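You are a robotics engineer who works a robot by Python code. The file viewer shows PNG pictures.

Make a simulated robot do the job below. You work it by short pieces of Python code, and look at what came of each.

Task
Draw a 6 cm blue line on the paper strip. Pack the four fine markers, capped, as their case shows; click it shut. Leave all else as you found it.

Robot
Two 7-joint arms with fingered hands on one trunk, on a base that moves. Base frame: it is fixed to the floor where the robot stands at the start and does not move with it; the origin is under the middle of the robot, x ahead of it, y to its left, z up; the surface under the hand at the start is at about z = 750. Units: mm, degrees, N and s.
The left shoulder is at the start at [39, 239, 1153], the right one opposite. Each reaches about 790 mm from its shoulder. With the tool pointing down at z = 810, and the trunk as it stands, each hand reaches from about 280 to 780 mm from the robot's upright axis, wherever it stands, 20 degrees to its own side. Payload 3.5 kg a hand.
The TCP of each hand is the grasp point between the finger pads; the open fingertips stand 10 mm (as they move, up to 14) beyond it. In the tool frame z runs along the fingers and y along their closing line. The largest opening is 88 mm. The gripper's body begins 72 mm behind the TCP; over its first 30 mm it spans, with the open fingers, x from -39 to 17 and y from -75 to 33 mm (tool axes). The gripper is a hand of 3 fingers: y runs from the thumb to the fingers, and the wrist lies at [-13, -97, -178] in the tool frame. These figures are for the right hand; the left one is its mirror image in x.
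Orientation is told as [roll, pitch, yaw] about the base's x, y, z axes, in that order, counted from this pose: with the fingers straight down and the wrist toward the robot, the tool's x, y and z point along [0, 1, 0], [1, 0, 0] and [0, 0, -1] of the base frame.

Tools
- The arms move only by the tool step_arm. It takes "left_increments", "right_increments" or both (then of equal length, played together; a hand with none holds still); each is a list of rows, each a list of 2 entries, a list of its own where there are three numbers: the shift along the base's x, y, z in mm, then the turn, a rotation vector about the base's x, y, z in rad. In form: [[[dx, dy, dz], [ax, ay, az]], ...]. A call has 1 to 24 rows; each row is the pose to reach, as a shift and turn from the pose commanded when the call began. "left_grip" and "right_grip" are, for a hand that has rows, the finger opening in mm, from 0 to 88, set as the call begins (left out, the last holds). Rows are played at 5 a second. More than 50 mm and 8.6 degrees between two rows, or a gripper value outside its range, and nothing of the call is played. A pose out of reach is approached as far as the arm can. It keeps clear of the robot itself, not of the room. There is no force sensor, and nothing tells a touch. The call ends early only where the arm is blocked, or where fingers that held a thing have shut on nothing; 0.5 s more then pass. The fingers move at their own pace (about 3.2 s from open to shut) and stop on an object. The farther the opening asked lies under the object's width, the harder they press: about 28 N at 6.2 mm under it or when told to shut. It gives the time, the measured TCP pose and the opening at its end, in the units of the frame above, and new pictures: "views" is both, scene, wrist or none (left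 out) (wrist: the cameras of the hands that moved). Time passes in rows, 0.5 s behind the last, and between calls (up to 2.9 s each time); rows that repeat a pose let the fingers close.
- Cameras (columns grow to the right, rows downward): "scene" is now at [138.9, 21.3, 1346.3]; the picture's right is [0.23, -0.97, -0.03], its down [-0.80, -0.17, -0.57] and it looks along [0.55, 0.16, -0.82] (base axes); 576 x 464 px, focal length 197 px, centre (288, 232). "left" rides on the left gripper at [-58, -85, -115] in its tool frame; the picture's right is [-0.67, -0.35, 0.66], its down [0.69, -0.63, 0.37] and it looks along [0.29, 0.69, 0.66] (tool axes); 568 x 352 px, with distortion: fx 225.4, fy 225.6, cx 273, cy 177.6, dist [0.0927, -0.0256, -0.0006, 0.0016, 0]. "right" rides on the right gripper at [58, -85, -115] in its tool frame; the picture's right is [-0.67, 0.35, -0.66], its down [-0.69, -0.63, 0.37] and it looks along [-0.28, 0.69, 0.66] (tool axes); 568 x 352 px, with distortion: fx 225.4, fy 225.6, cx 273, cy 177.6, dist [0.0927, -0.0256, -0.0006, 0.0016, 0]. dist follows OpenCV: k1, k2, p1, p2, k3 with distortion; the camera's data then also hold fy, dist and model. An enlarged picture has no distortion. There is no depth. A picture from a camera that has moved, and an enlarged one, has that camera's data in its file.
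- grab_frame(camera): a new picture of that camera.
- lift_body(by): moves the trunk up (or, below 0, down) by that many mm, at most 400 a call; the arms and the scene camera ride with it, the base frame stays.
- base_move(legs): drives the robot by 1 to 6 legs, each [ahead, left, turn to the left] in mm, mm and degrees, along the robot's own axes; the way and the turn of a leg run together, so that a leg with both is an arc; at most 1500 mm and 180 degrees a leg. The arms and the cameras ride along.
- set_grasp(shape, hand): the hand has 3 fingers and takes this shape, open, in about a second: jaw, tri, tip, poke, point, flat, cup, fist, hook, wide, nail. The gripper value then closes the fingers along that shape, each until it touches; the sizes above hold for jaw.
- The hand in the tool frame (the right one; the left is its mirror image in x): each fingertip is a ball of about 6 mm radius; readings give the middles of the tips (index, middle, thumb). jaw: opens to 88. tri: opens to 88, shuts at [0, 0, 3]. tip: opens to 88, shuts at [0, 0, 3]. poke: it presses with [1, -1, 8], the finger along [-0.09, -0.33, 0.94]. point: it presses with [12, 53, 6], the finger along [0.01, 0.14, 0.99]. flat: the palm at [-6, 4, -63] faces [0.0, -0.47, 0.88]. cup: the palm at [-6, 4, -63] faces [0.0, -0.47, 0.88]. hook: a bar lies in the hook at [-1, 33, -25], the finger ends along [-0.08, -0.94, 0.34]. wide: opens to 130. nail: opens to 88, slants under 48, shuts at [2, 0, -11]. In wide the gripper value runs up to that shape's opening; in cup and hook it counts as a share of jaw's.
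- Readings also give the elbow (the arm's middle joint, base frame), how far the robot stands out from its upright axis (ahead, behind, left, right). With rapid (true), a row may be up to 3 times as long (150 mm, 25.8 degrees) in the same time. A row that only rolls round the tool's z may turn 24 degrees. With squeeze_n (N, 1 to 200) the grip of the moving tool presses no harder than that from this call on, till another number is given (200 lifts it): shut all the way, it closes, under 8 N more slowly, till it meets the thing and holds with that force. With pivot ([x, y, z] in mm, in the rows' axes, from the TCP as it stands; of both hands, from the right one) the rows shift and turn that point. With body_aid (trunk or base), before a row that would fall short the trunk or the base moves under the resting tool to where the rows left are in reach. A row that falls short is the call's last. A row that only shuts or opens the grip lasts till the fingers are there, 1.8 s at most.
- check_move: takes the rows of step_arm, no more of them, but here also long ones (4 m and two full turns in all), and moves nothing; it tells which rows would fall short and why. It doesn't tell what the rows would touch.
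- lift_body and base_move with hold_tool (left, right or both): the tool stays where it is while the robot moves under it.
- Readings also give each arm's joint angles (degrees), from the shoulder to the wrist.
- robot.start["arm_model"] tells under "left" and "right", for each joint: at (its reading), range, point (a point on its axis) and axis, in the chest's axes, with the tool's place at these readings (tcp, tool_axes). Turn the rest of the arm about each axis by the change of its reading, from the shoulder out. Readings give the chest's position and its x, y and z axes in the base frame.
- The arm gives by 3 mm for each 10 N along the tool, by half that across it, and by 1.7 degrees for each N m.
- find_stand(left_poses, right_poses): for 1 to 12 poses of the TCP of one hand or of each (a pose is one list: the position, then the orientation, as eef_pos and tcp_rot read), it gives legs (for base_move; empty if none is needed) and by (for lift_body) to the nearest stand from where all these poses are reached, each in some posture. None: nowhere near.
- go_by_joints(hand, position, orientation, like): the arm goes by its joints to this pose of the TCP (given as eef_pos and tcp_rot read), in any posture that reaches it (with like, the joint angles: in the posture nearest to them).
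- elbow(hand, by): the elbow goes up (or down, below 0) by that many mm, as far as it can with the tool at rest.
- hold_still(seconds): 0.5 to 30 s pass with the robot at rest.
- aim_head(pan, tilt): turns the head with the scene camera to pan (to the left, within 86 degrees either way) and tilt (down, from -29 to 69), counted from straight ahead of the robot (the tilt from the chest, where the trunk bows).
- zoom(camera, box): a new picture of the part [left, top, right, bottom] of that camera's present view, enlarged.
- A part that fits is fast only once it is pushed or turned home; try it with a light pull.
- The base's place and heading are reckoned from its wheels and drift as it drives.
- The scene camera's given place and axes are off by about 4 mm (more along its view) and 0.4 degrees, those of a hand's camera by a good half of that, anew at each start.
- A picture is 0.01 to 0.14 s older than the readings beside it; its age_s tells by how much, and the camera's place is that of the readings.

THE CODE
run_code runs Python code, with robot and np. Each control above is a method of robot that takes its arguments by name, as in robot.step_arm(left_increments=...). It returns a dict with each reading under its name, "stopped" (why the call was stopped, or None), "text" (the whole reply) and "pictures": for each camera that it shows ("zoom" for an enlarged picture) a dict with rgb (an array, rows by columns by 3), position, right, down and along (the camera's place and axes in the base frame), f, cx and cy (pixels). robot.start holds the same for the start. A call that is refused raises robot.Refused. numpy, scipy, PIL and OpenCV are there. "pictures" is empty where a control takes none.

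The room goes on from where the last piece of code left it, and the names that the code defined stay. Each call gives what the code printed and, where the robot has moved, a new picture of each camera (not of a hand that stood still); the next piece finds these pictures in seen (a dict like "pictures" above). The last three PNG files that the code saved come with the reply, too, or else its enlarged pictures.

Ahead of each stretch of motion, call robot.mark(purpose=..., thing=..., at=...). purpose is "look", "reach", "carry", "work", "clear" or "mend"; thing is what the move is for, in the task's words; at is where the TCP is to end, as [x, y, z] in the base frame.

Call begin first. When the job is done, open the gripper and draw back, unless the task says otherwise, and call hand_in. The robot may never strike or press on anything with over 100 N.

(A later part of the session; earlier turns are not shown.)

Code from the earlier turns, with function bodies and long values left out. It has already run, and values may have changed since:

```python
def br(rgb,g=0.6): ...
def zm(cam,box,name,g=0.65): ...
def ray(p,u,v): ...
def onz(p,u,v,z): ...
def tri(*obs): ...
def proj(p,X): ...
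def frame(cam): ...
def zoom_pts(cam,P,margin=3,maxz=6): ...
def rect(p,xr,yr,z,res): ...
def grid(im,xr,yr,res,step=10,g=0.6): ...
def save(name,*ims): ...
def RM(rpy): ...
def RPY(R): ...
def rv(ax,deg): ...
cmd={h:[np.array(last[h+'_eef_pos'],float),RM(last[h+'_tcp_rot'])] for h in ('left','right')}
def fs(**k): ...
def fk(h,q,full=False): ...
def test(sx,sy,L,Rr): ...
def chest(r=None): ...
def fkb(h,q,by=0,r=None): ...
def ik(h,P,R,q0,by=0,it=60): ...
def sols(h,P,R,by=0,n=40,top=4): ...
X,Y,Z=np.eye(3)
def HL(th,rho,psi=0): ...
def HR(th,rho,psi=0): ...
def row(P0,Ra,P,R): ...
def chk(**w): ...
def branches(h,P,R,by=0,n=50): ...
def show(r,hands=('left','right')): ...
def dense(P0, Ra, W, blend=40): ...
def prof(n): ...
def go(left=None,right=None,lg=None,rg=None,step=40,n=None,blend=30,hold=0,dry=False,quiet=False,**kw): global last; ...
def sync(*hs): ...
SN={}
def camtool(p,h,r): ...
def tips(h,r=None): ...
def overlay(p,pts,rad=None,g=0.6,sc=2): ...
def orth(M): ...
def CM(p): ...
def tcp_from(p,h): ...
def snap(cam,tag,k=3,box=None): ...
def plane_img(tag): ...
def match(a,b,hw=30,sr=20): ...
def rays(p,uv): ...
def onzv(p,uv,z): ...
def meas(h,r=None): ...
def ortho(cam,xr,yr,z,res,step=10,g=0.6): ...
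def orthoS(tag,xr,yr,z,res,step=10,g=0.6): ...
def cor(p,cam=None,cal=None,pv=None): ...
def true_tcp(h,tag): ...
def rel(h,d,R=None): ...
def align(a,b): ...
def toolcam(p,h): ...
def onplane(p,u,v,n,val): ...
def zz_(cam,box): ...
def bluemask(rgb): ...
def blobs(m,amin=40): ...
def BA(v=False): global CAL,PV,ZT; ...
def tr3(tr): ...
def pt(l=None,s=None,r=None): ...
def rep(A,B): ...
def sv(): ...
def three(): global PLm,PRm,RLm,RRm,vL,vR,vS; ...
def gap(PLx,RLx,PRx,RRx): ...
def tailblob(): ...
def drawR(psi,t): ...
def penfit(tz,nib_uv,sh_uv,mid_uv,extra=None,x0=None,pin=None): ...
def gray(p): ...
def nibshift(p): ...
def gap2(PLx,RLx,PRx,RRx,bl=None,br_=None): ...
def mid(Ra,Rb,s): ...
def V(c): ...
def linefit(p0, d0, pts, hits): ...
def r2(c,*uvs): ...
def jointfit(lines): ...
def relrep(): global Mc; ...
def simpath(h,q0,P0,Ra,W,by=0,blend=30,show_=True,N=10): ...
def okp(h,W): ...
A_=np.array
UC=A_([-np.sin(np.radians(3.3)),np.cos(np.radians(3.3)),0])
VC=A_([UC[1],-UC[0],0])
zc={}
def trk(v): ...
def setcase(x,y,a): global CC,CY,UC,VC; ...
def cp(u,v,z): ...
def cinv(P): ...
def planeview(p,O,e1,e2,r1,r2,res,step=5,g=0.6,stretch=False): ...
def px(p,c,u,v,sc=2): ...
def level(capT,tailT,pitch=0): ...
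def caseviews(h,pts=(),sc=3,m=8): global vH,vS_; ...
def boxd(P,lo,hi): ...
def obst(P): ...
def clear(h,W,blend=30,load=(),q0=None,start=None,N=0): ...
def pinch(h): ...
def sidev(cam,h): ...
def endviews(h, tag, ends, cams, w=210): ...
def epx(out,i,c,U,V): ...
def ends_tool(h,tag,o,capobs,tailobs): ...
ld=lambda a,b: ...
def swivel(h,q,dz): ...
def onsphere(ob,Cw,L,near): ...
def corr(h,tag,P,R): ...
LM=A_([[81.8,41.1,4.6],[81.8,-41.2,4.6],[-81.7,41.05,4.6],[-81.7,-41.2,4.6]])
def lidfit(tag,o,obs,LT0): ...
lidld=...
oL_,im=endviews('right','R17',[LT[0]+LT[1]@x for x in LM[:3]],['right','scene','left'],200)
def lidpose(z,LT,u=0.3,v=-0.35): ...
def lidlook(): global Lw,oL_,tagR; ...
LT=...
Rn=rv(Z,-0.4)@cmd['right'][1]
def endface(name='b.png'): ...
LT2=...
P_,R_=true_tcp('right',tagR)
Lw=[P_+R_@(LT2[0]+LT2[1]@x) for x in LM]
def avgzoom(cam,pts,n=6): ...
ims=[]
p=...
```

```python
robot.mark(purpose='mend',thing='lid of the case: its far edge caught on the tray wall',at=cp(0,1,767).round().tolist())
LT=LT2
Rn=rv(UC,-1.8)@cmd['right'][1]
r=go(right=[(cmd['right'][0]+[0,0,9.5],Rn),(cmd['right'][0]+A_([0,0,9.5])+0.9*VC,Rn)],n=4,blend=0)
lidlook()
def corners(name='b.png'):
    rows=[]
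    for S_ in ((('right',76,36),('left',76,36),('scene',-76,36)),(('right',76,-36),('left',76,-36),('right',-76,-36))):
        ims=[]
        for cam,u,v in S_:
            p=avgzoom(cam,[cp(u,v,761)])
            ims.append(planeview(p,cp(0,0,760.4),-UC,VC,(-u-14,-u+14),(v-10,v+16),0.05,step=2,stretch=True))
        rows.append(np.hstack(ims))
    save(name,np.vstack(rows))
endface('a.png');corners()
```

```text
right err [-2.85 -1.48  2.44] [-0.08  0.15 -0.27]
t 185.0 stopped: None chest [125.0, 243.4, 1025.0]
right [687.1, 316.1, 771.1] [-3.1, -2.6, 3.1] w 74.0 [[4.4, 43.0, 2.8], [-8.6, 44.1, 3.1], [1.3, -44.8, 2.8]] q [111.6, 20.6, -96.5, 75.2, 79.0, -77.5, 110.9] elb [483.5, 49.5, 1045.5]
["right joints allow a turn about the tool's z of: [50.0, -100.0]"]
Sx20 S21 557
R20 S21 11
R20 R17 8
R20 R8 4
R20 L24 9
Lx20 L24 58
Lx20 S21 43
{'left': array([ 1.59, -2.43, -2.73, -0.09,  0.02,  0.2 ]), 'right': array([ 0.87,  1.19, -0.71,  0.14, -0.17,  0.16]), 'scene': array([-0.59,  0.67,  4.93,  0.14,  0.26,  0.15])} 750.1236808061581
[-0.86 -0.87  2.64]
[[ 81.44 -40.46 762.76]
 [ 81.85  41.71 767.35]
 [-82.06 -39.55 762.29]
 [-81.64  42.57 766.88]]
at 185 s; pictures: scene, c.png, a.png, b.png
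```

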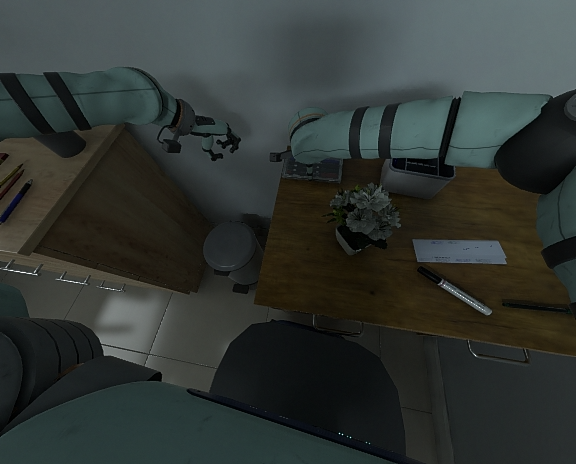

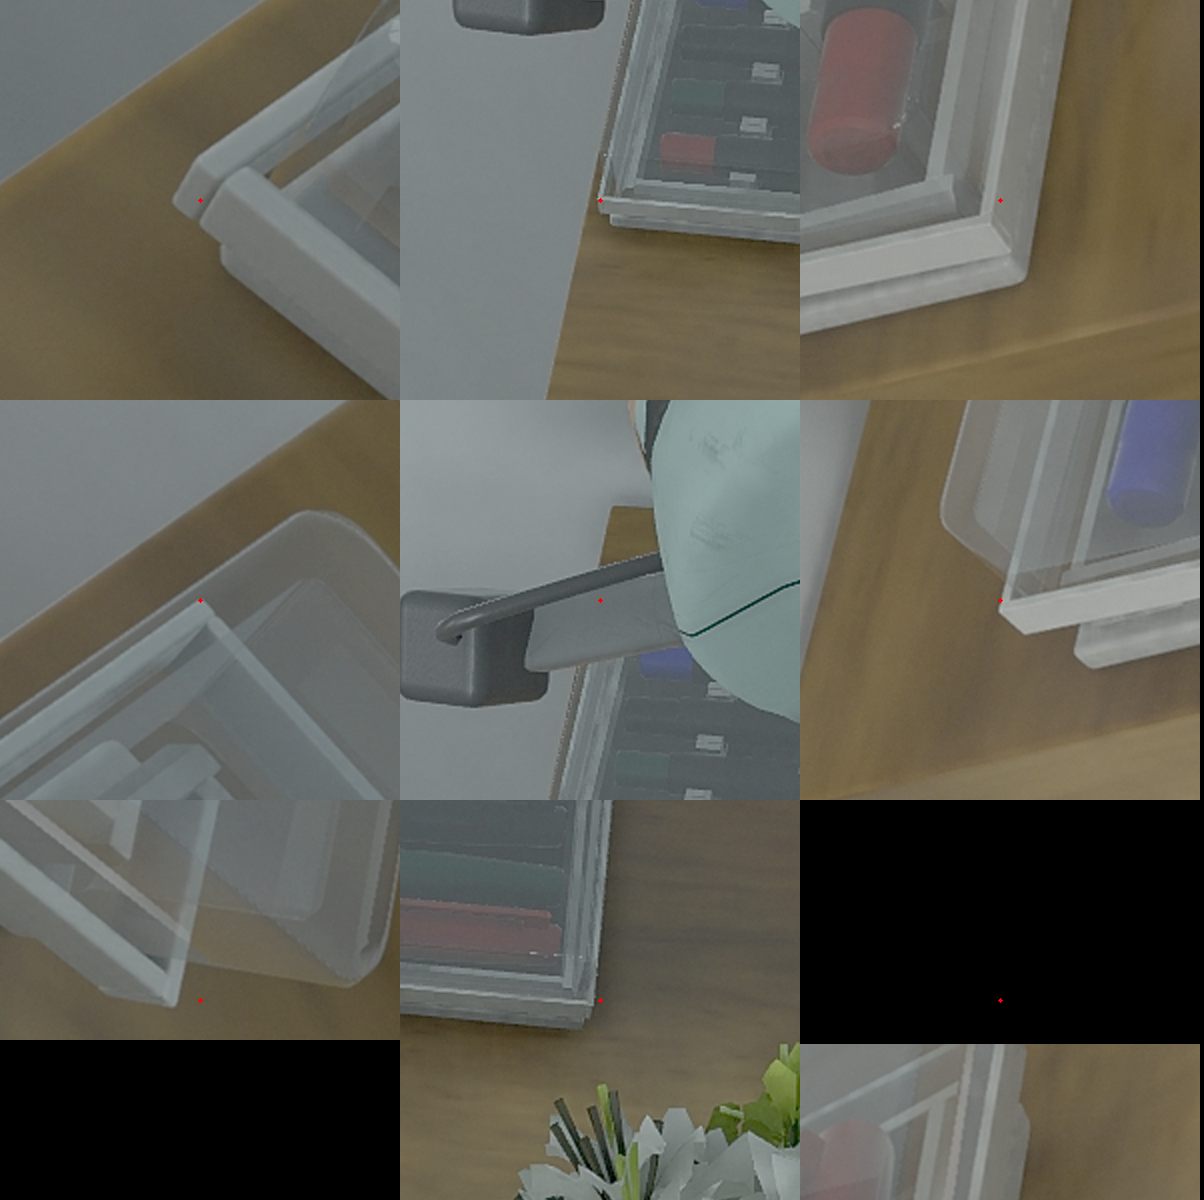

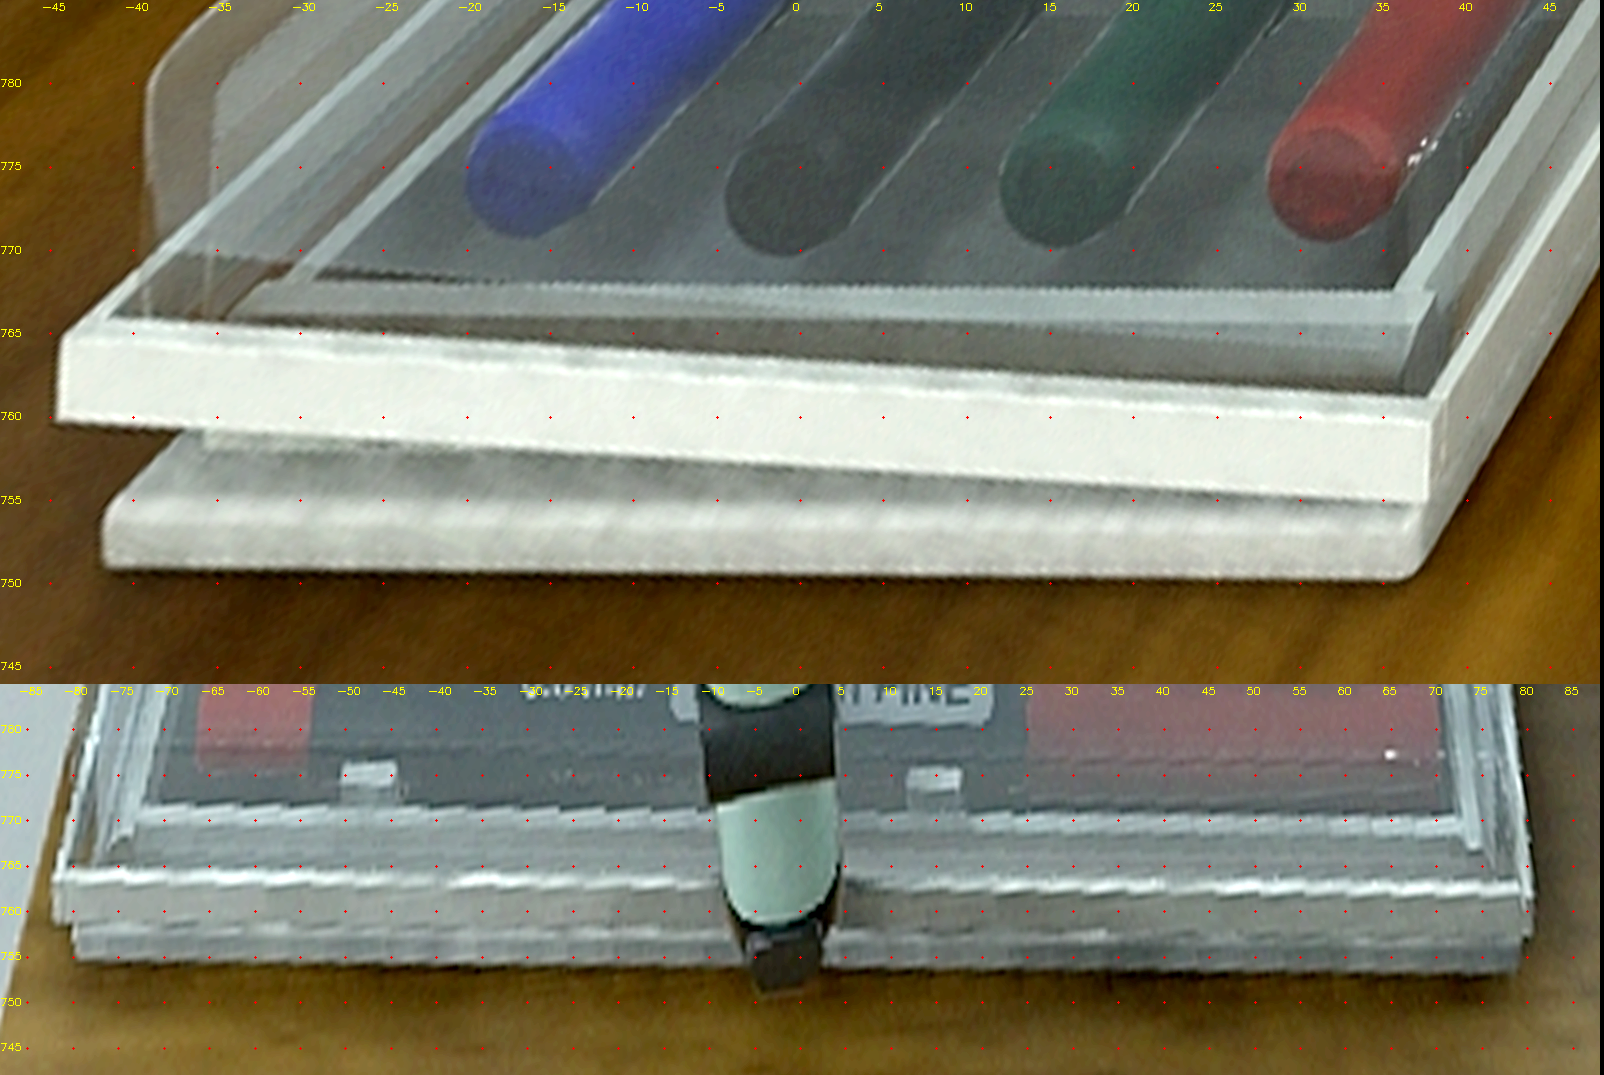

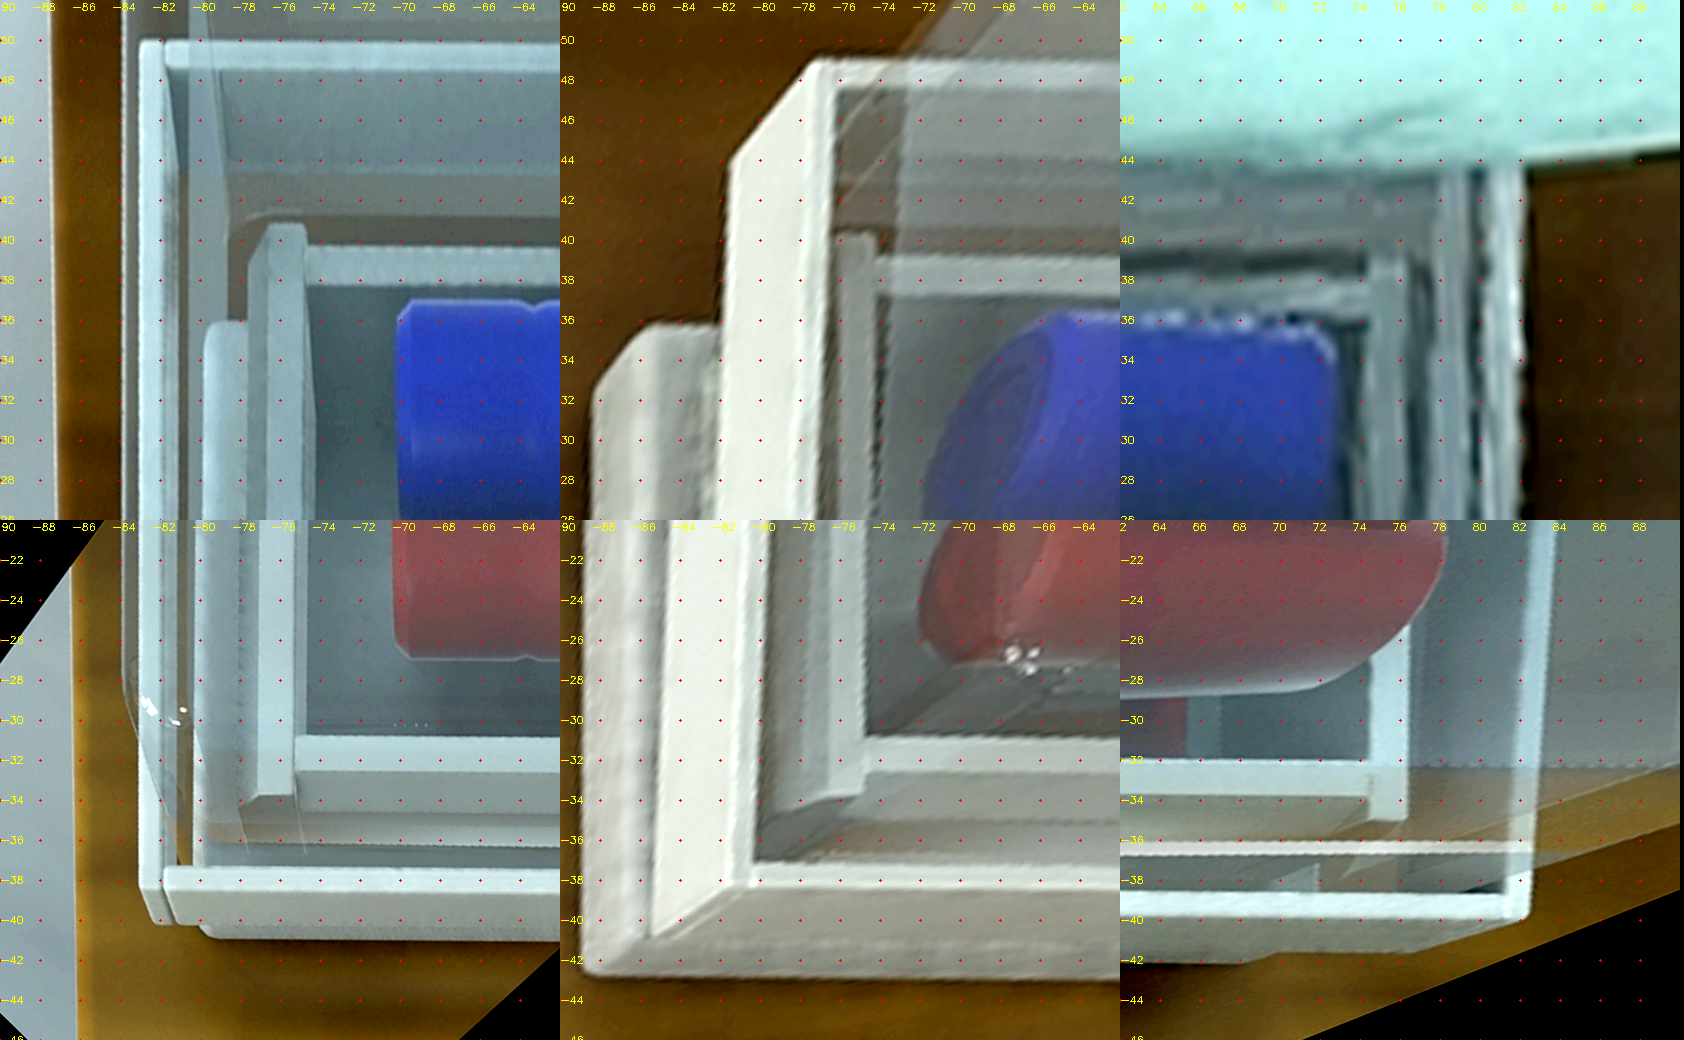

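```python
robot.mark(purpose='work',thing='lid of the case: click it shut',at=cp(0,2,766).round().tolist())
P0,R0=cmd['right']
r=go(right=[(P0+1.6*VC+[0,0,-2.5],rv(UC,3.2)@R0),(P0+2.6*VC+[0,0,-11.5],rv(UC,4.6)@R0)],n=7,blend=0)
lidlook();endface('a.png');corners()
```

```text
right err [-2.41 -0.28  8.3 ] [-0.21 -0.79 -0.18]
t 186.7 stopped: None chest [121.8, 240.8, 1027.1]
right [689.1, 317.7, 765.8] [-3.2, 1.0, 3.1] w 73.6 [[4.0, 43.2, 3.0], [-10.1, 44.2, 2.7], [-0.7, -44.1, 2.0]] q [110.4, 19.0, -95.0, 70.0, 83.0, -76.7, 104.7] elb [482.6, 60.1, 1035.2]
["right joints allow a turn about the tool's z of: [40.0, -90.0]"]
Sx21 S21 536
R21 S21 12
R21 R17 7
R21 R8 5
R21 L24 9
Lx21 L24 62
Lx21 S21 43
{'left': array([ 1.58, -2.41, -2.74, -0.09,  0.02,  0.2 ]), 'right': array([ 0.87,  1.18, -0.69,  0.14, -0.17,  0.15]), 'scene': array([-0.61,  0.65,  4.96,  0.14,  0.26,  0.16])} 750.1491955320575
[-1.79  0.22  8.06]
[[ 82.49 -39.38 759.11]
 [ 83.04  42.92 758.36]
 [-81.   -38.25 759.13]
 [-80.46  43.99 758.37]]
at 187 s; pictures: scene, right, c.png, a.png, b.png
```

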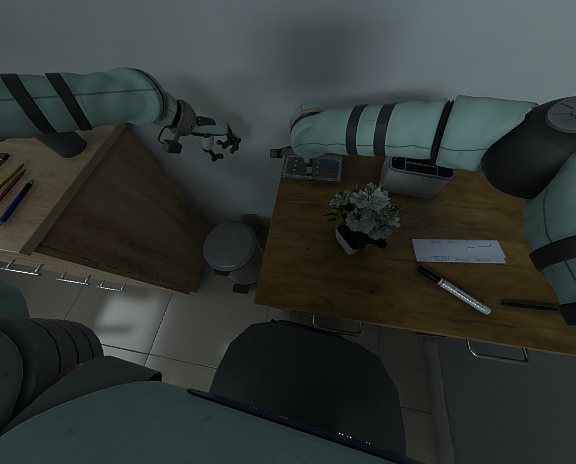

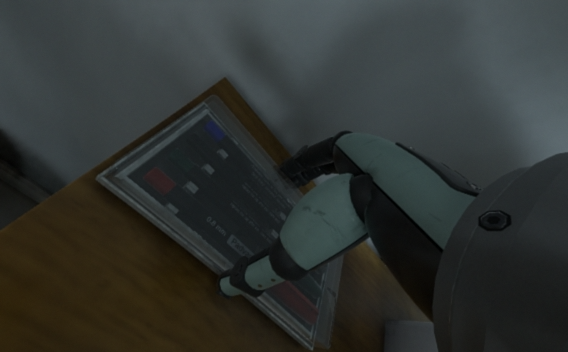

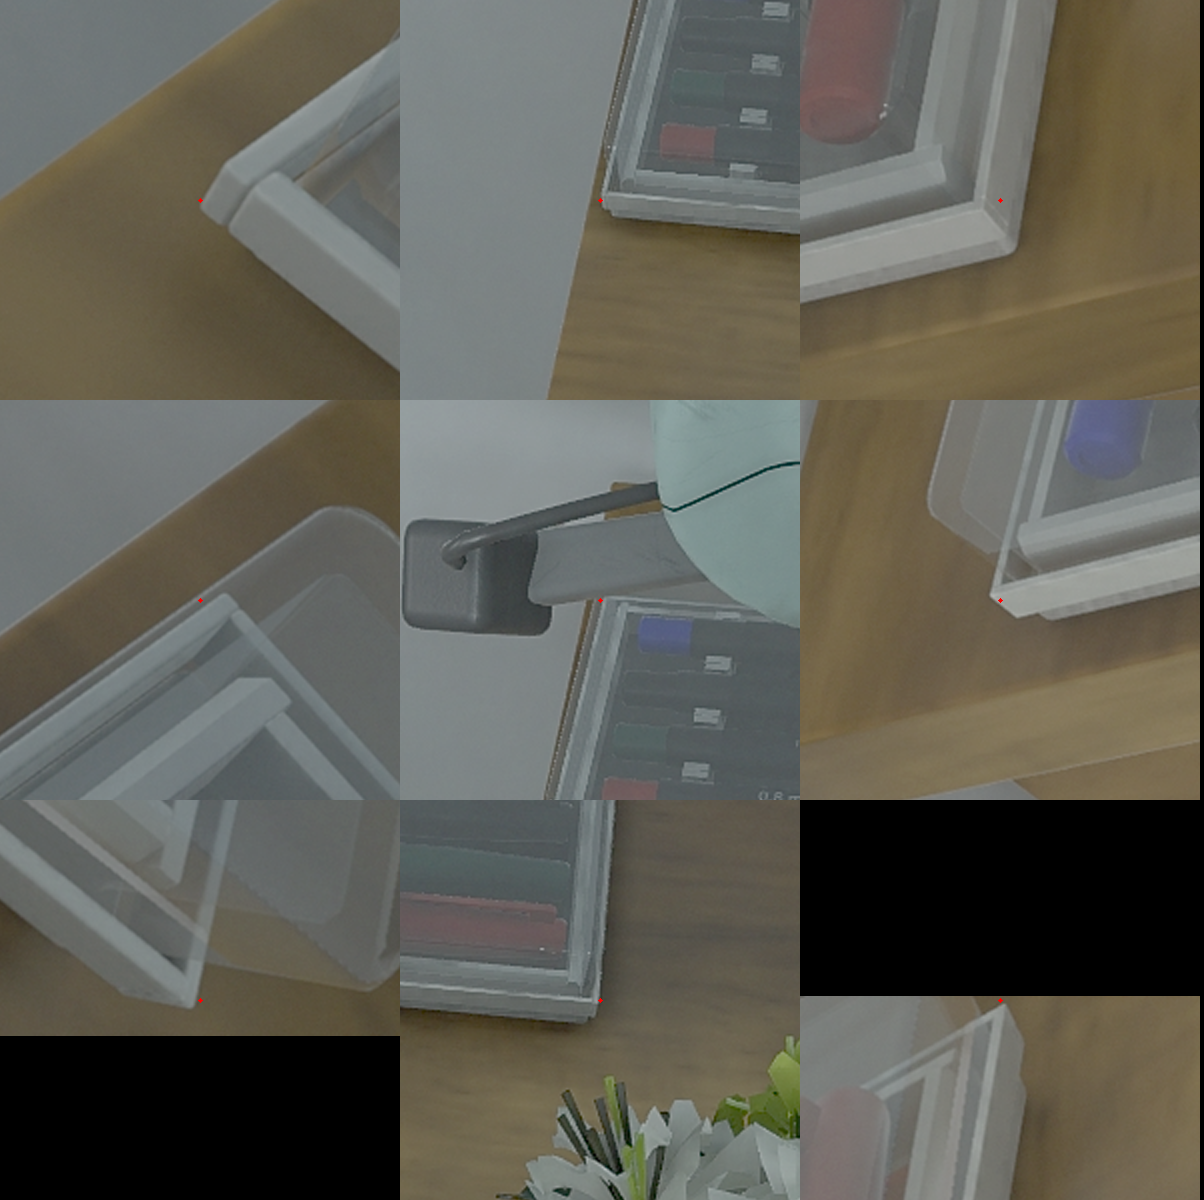

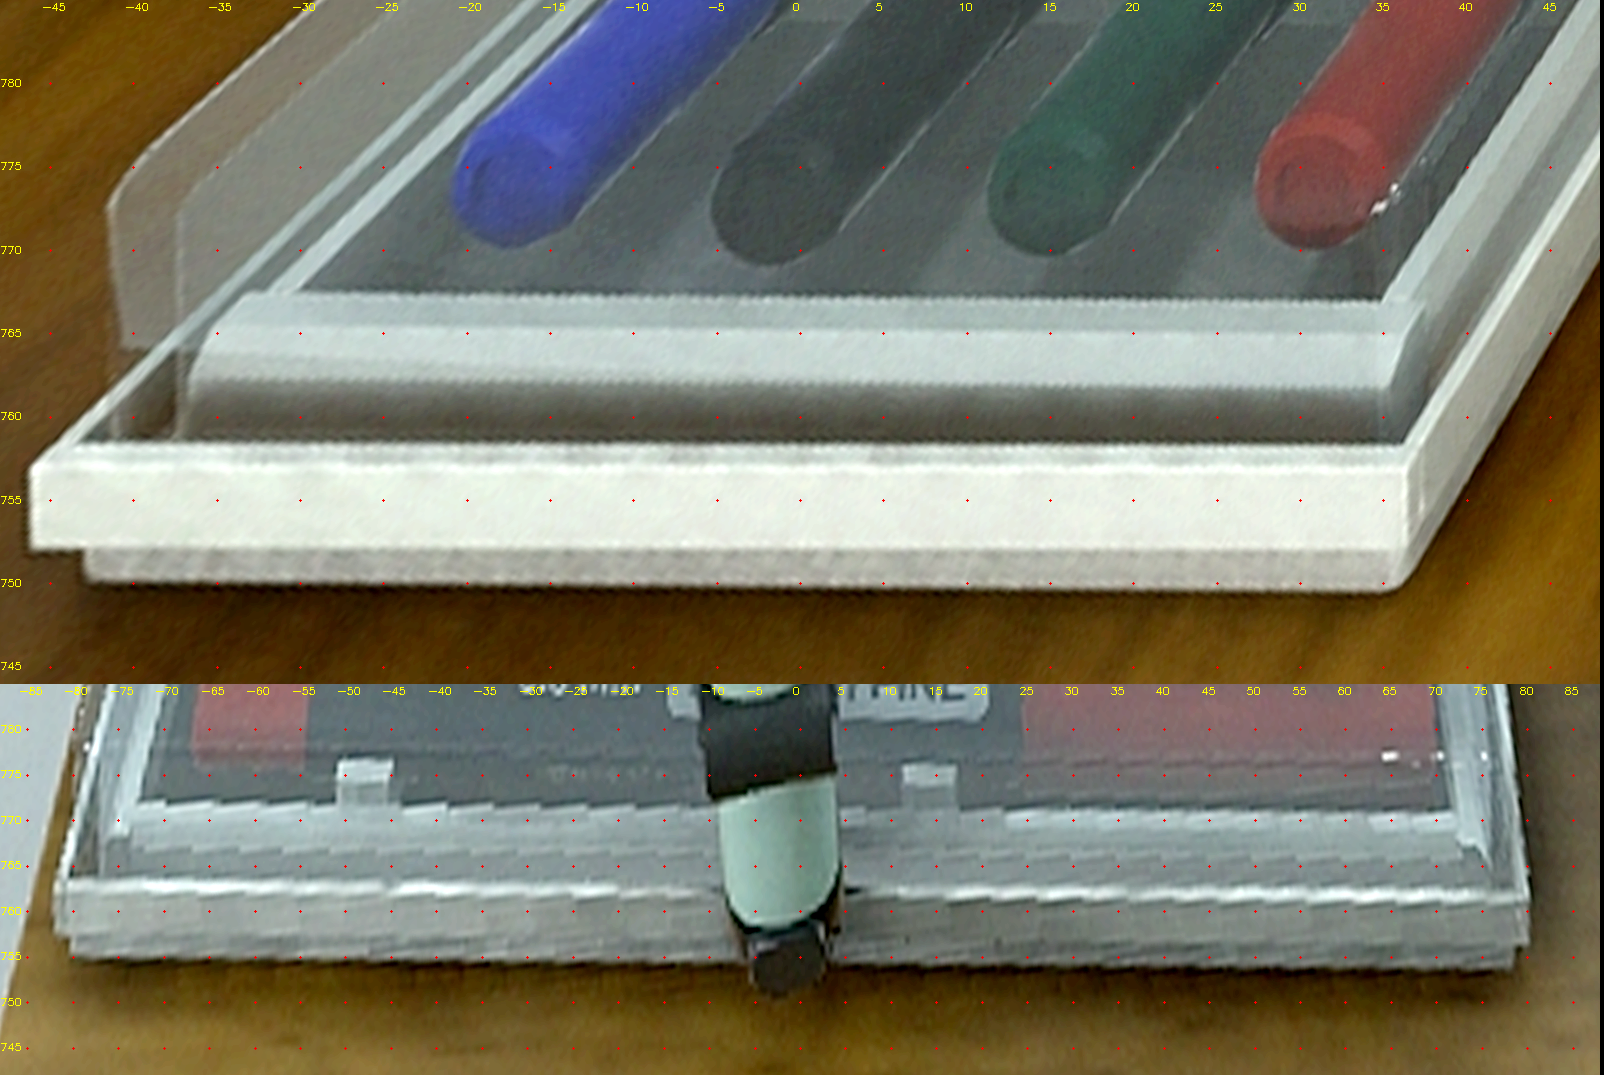

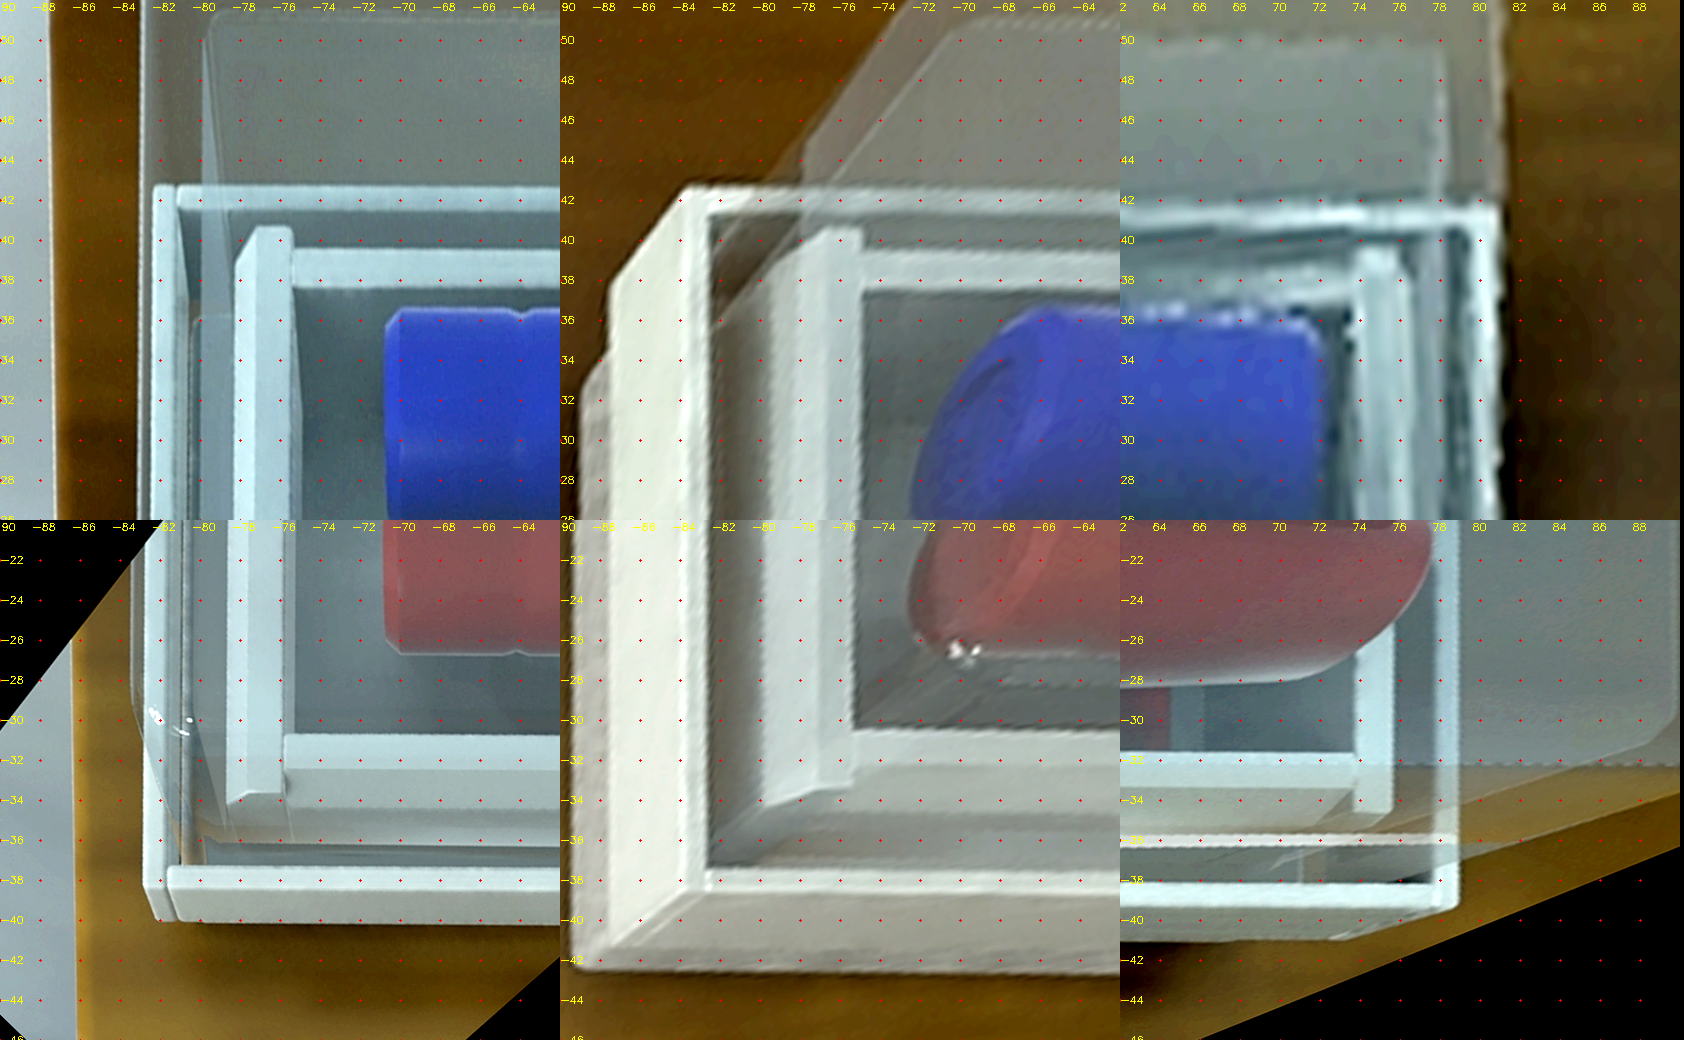

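```python
robot.mark(purpose='work',thing='lid of the case: light pull to check the click',at=cp(0,2,772).round().tolist())
P0,R0=cmd['right']
r=go(right=[(P0+[0,0,11.5]-0.7*VC-1.0*UC,rv(UC,-1.0)@R0)],n=4)
lidlook();endface('a.png');corners()
```

```text
right err [-1.82 -0.78  1.71] [-0.33  0.1  -0.13]
t 188.4 stopped: None chest [126.1, 241.5, 1025.1]
right [686.9, 315.9, 770.6] [-3.4, 0.9, 3.1] w 74.7 [[5.4, 42.8, 2.9], [-9.1, 44.1, 2.9], [-0.7, -44.1, 2.0]] q [111.1, 20.1, -94.9, 72.1, 83.4, -77.7, 105.8] elb [486.2, 55.5, 1041.3]
["right joints allow a turn about the tool's z of: [40.0, -100.0]"]
Sx22 S21 554
R22 S21 16
R22 R17 9
R22 R8 7
R22 L24 11
Lx22 L24 59
Lx22 S21 39
{'left': array([ 1.54, -2.41, -2.75, -0.08,  0.02,  0.2 ]), 'right': array([ 0.84,  1.21, -0.69,  0.14, -0.17,  0.15]), 'scene': array([-0.58,  0.64,  4.98,  0.14,  0.26,  0.16])} 750.161555734921
[-2.36 -0.75  1.29]
[[ 80.54 -40.7  763.64]
 [ 81.09  41.6  763.  ]
 [-82.95 -39.56 763.94]
 [-82.41  42.68 763.31]]
at 188 s; pictures: scene, right, c.png, a.png, b.png
```

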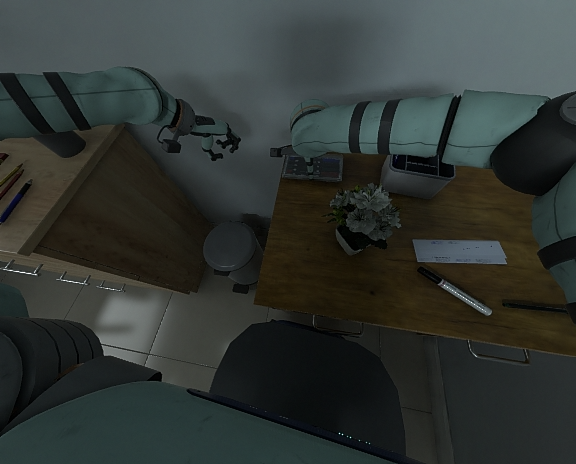

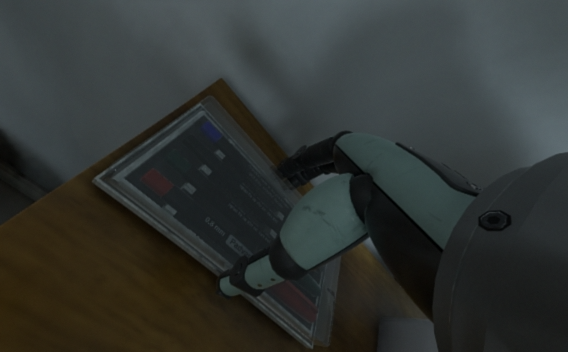

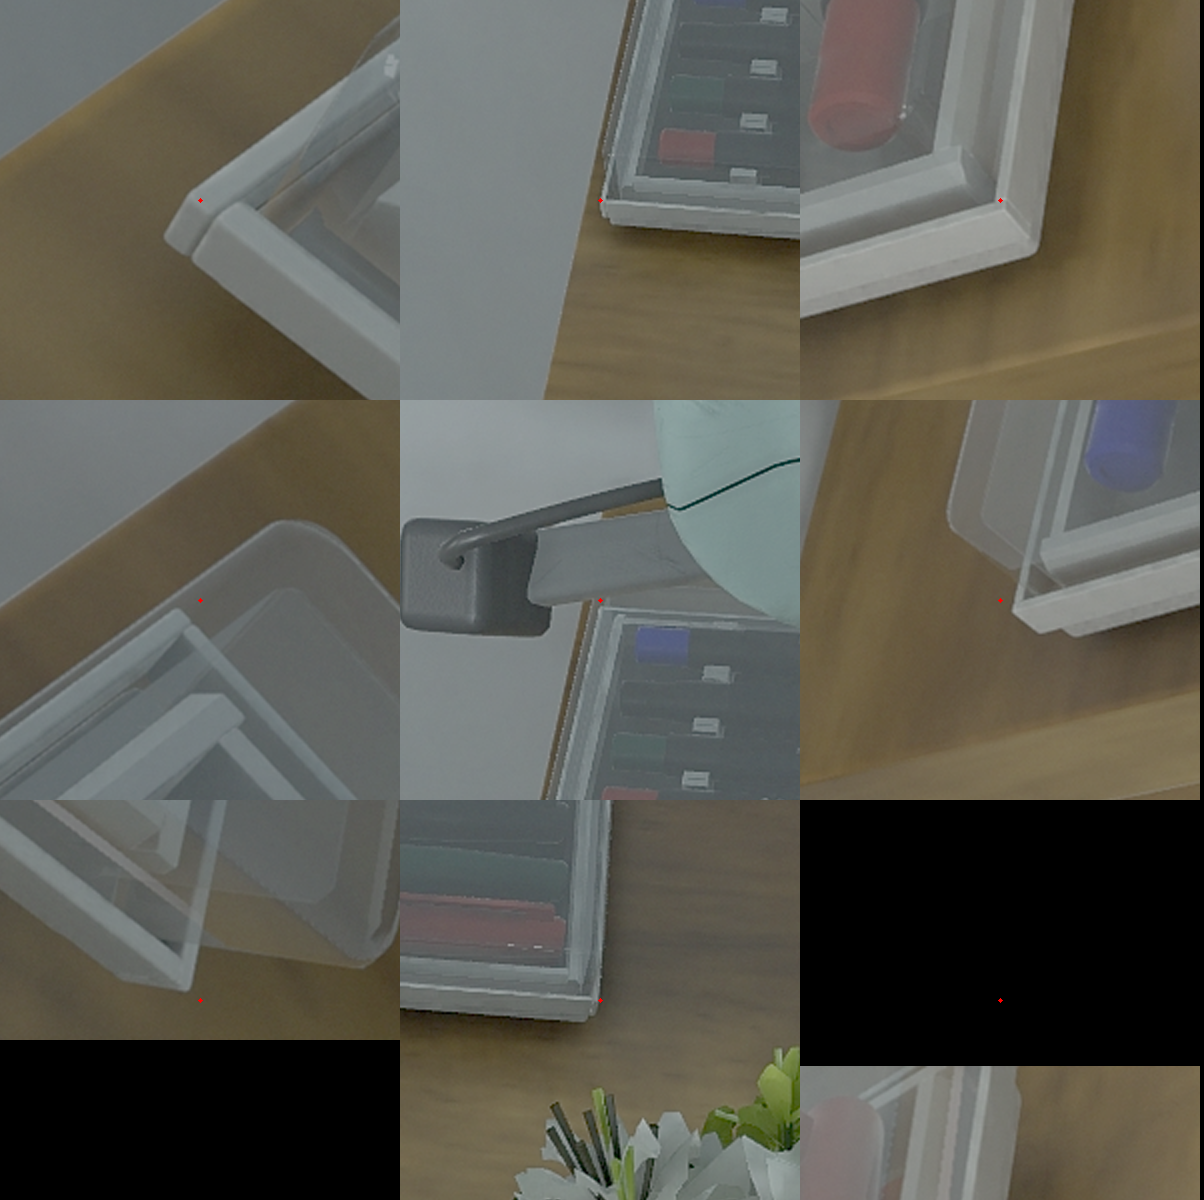

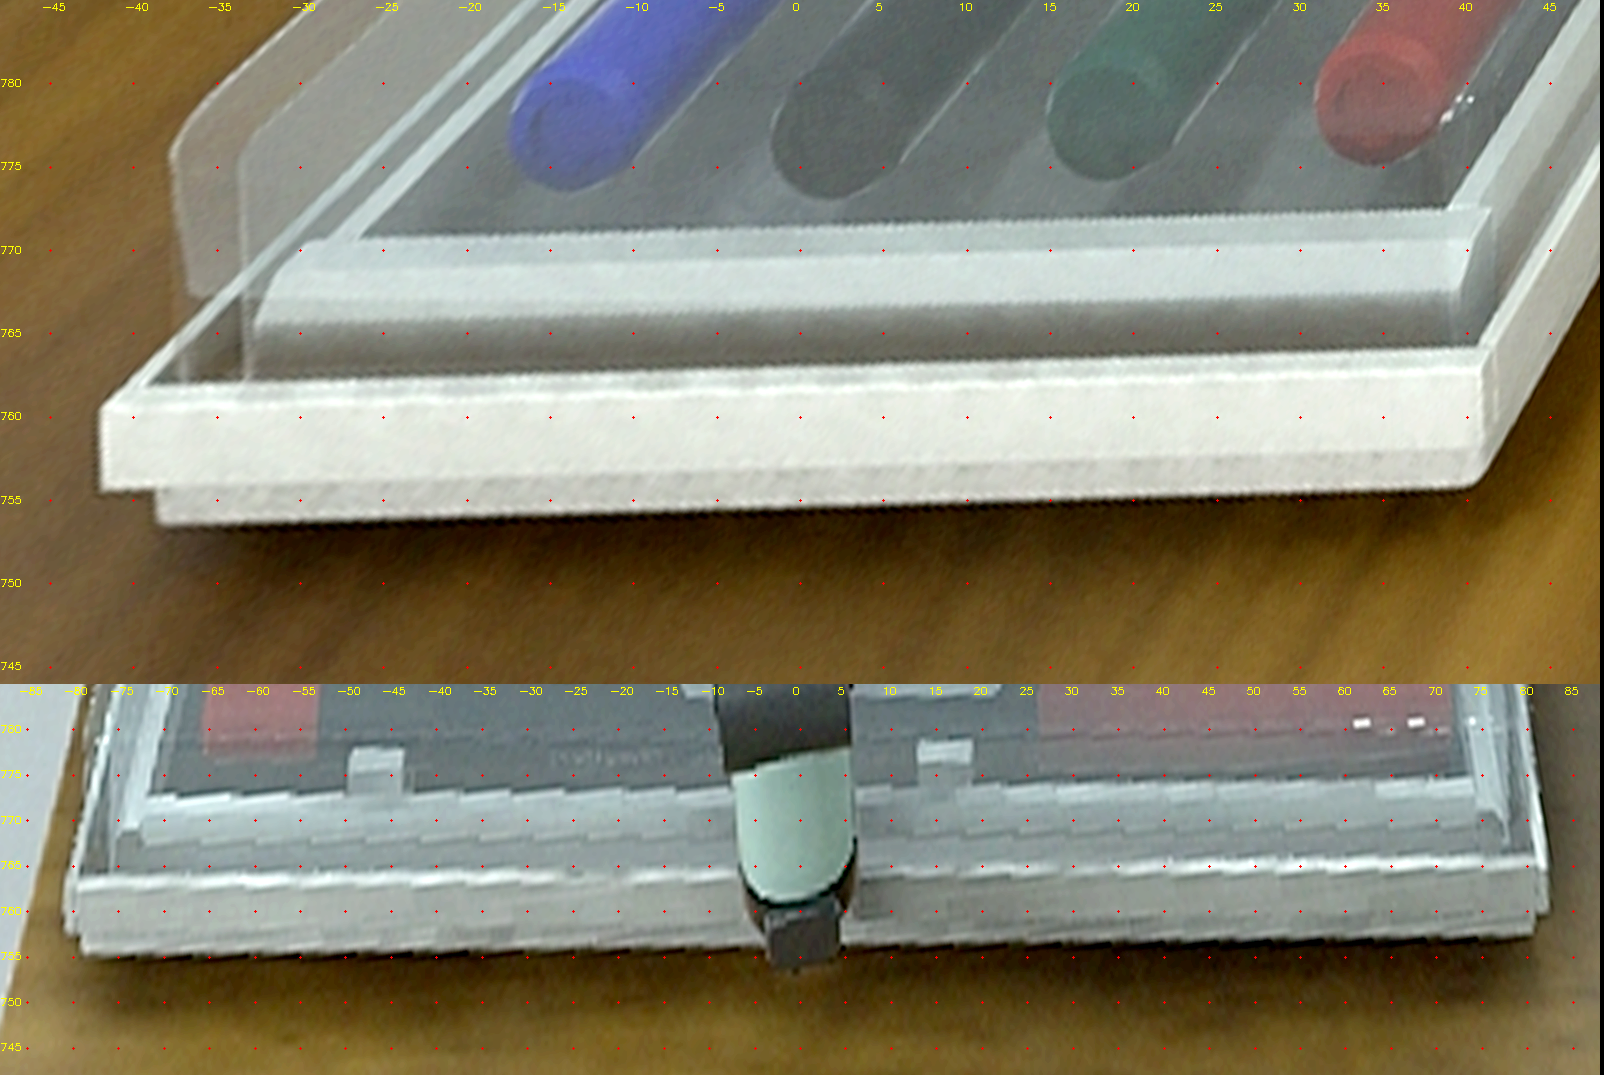

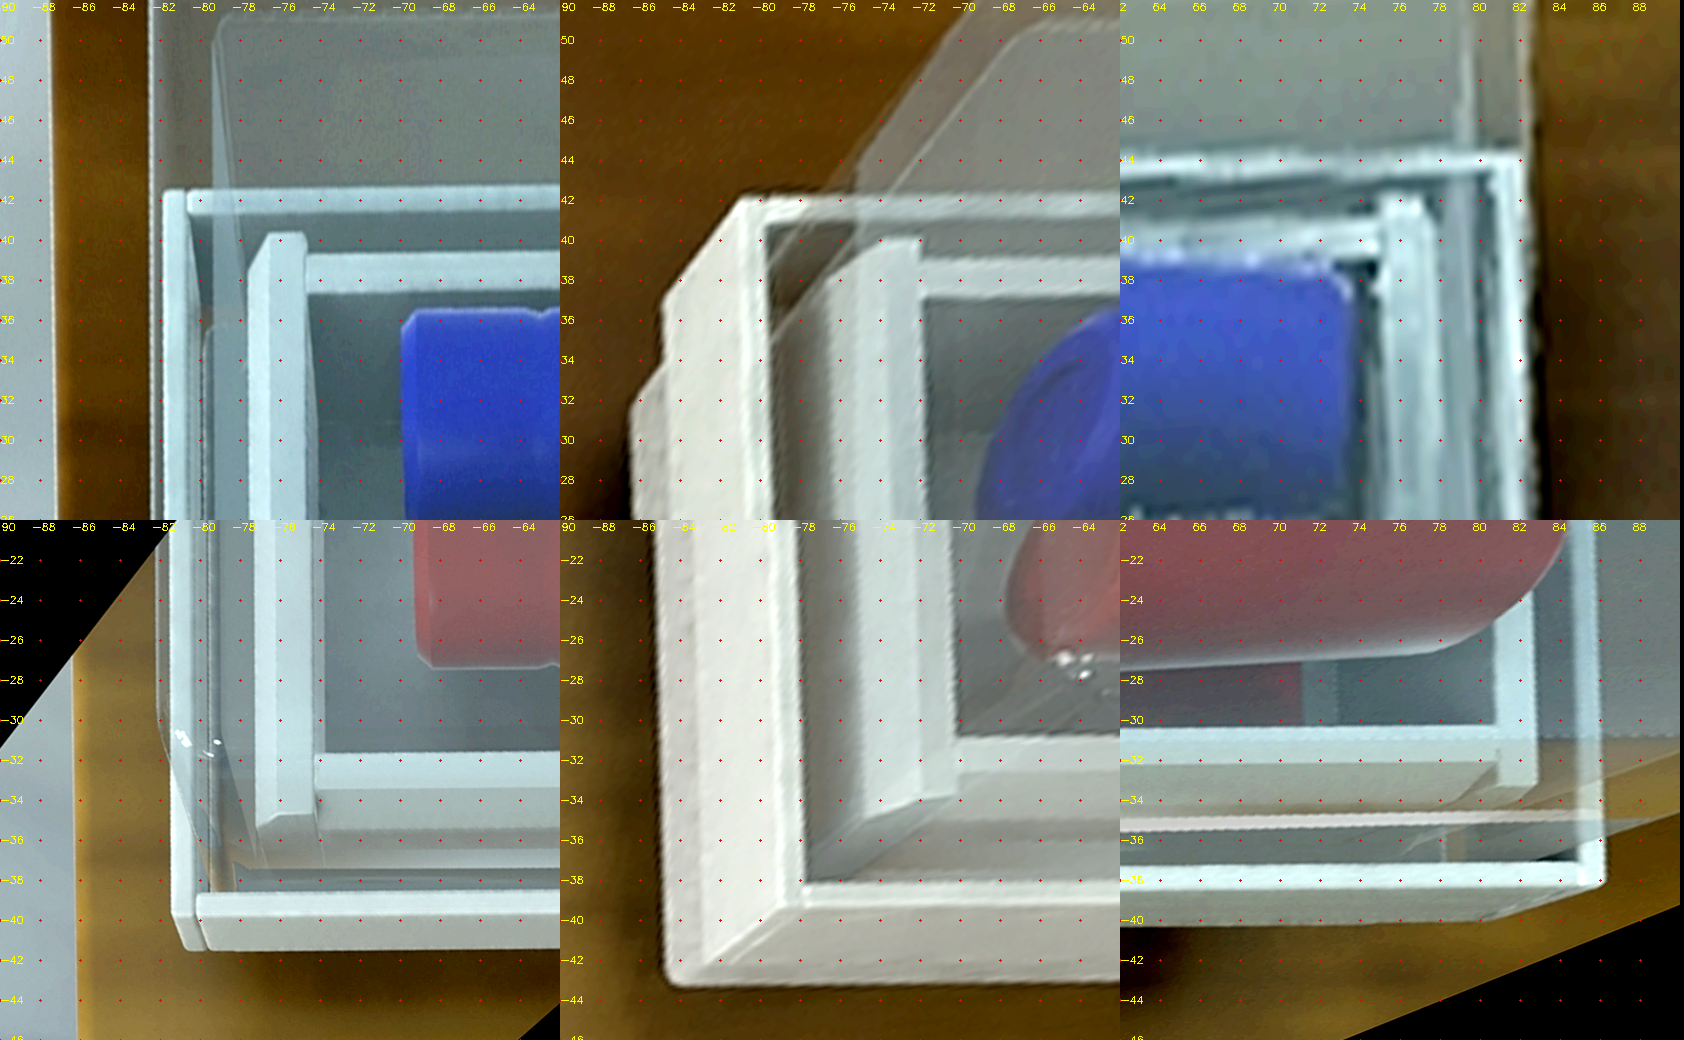

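```python
robot.mark(purpose='carry',thing='shut case: set it back on the desk',at=cp(0,1,765).round().tolist())
P0,R0=cmd['right']
r=go(right=[(P0+[0,0,-6],rv(UC,-0.8)@R0)],n=3)
robot.mark(purpose='clear',thing='shut case',at=[590,110,980])
r=go(right=rel('right',[0,0,0]),n=1,rg=88)
print(A_([cinv(t) for t in tips('right')]))
caseviews('left',tips('right'))
W8=[(cmd['right'][0]+[0,0,70],cmd['right'][1]),(cmd['right'][0]+[-20,-30,170],RM([0,0,3])),(A_([590,110,980.]),RM([0,0,10]))]
clear('right',W8,N=3,load=lidld[-3:]);
```

```text
right err [-3.03  0.03  2.84] [-0.29  0.17 -0.18]
t 189.4 stopped: None chest [124.1, 242.3, 1024.9]
right [687.7, 315.5, 766.5] [-3.2, 0.1, 3.0] w 74.8 [[5.4, 42.8, 2.9], [-9.1, 44.1, 2.9], [-0.7, -44.1, 2.0]] q [110.7, 20.0, -95.3, 72.5, 81.8, -77.4, 106.9] elb [483.7, 55.0, 1041.8]
["right joints allow a turn about the tool's z of: [40.0, -100.0]"]
right err [-2.79 -0.23  4.18] [-0.34  0.25 -0.28]
t 190.8 stopped: None chest [124.3, 242.2, 1024.8]
right [686.9, 316.4, 765.9] [-3.2, 0.2, 3.0] w 87.1 [[4.9, 49.3, 2.7], [-9.1, 50.3, 3.3], [0.2, -51.0, 1.3]] q [110.7, 19.9, -95.3, 72.5, 81.9, -77.4, 107.0] elb [486.0, 53.4, 1040.8]
["right joints allow a turn about the tool's z of: [40.0, -100.0]"]
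[[  5.52  50.1  764.73]
 [ -8.49  50.99 764.94]
 [  1.68 -50.23 766.79]]
    [121.  29. -90.  80.  95. -85. 103.] True [ 480.   26. 1107.]
    [125.  48. -86. 100. 102. -88. 100.] True [ 456.  -66. 1151.]
    [124.  73. -83. 120. 106. -87.  90.] True [ 392. -178. 1158.]
right len 375 ok True {'plant': (13, 'arm0.4', 0), 'holder': (65, 'load', 89), 'wall': (31, 'load', 14)} min elbow z 1035
at 191 s; pictures: scene, right, a.png, b.png
```

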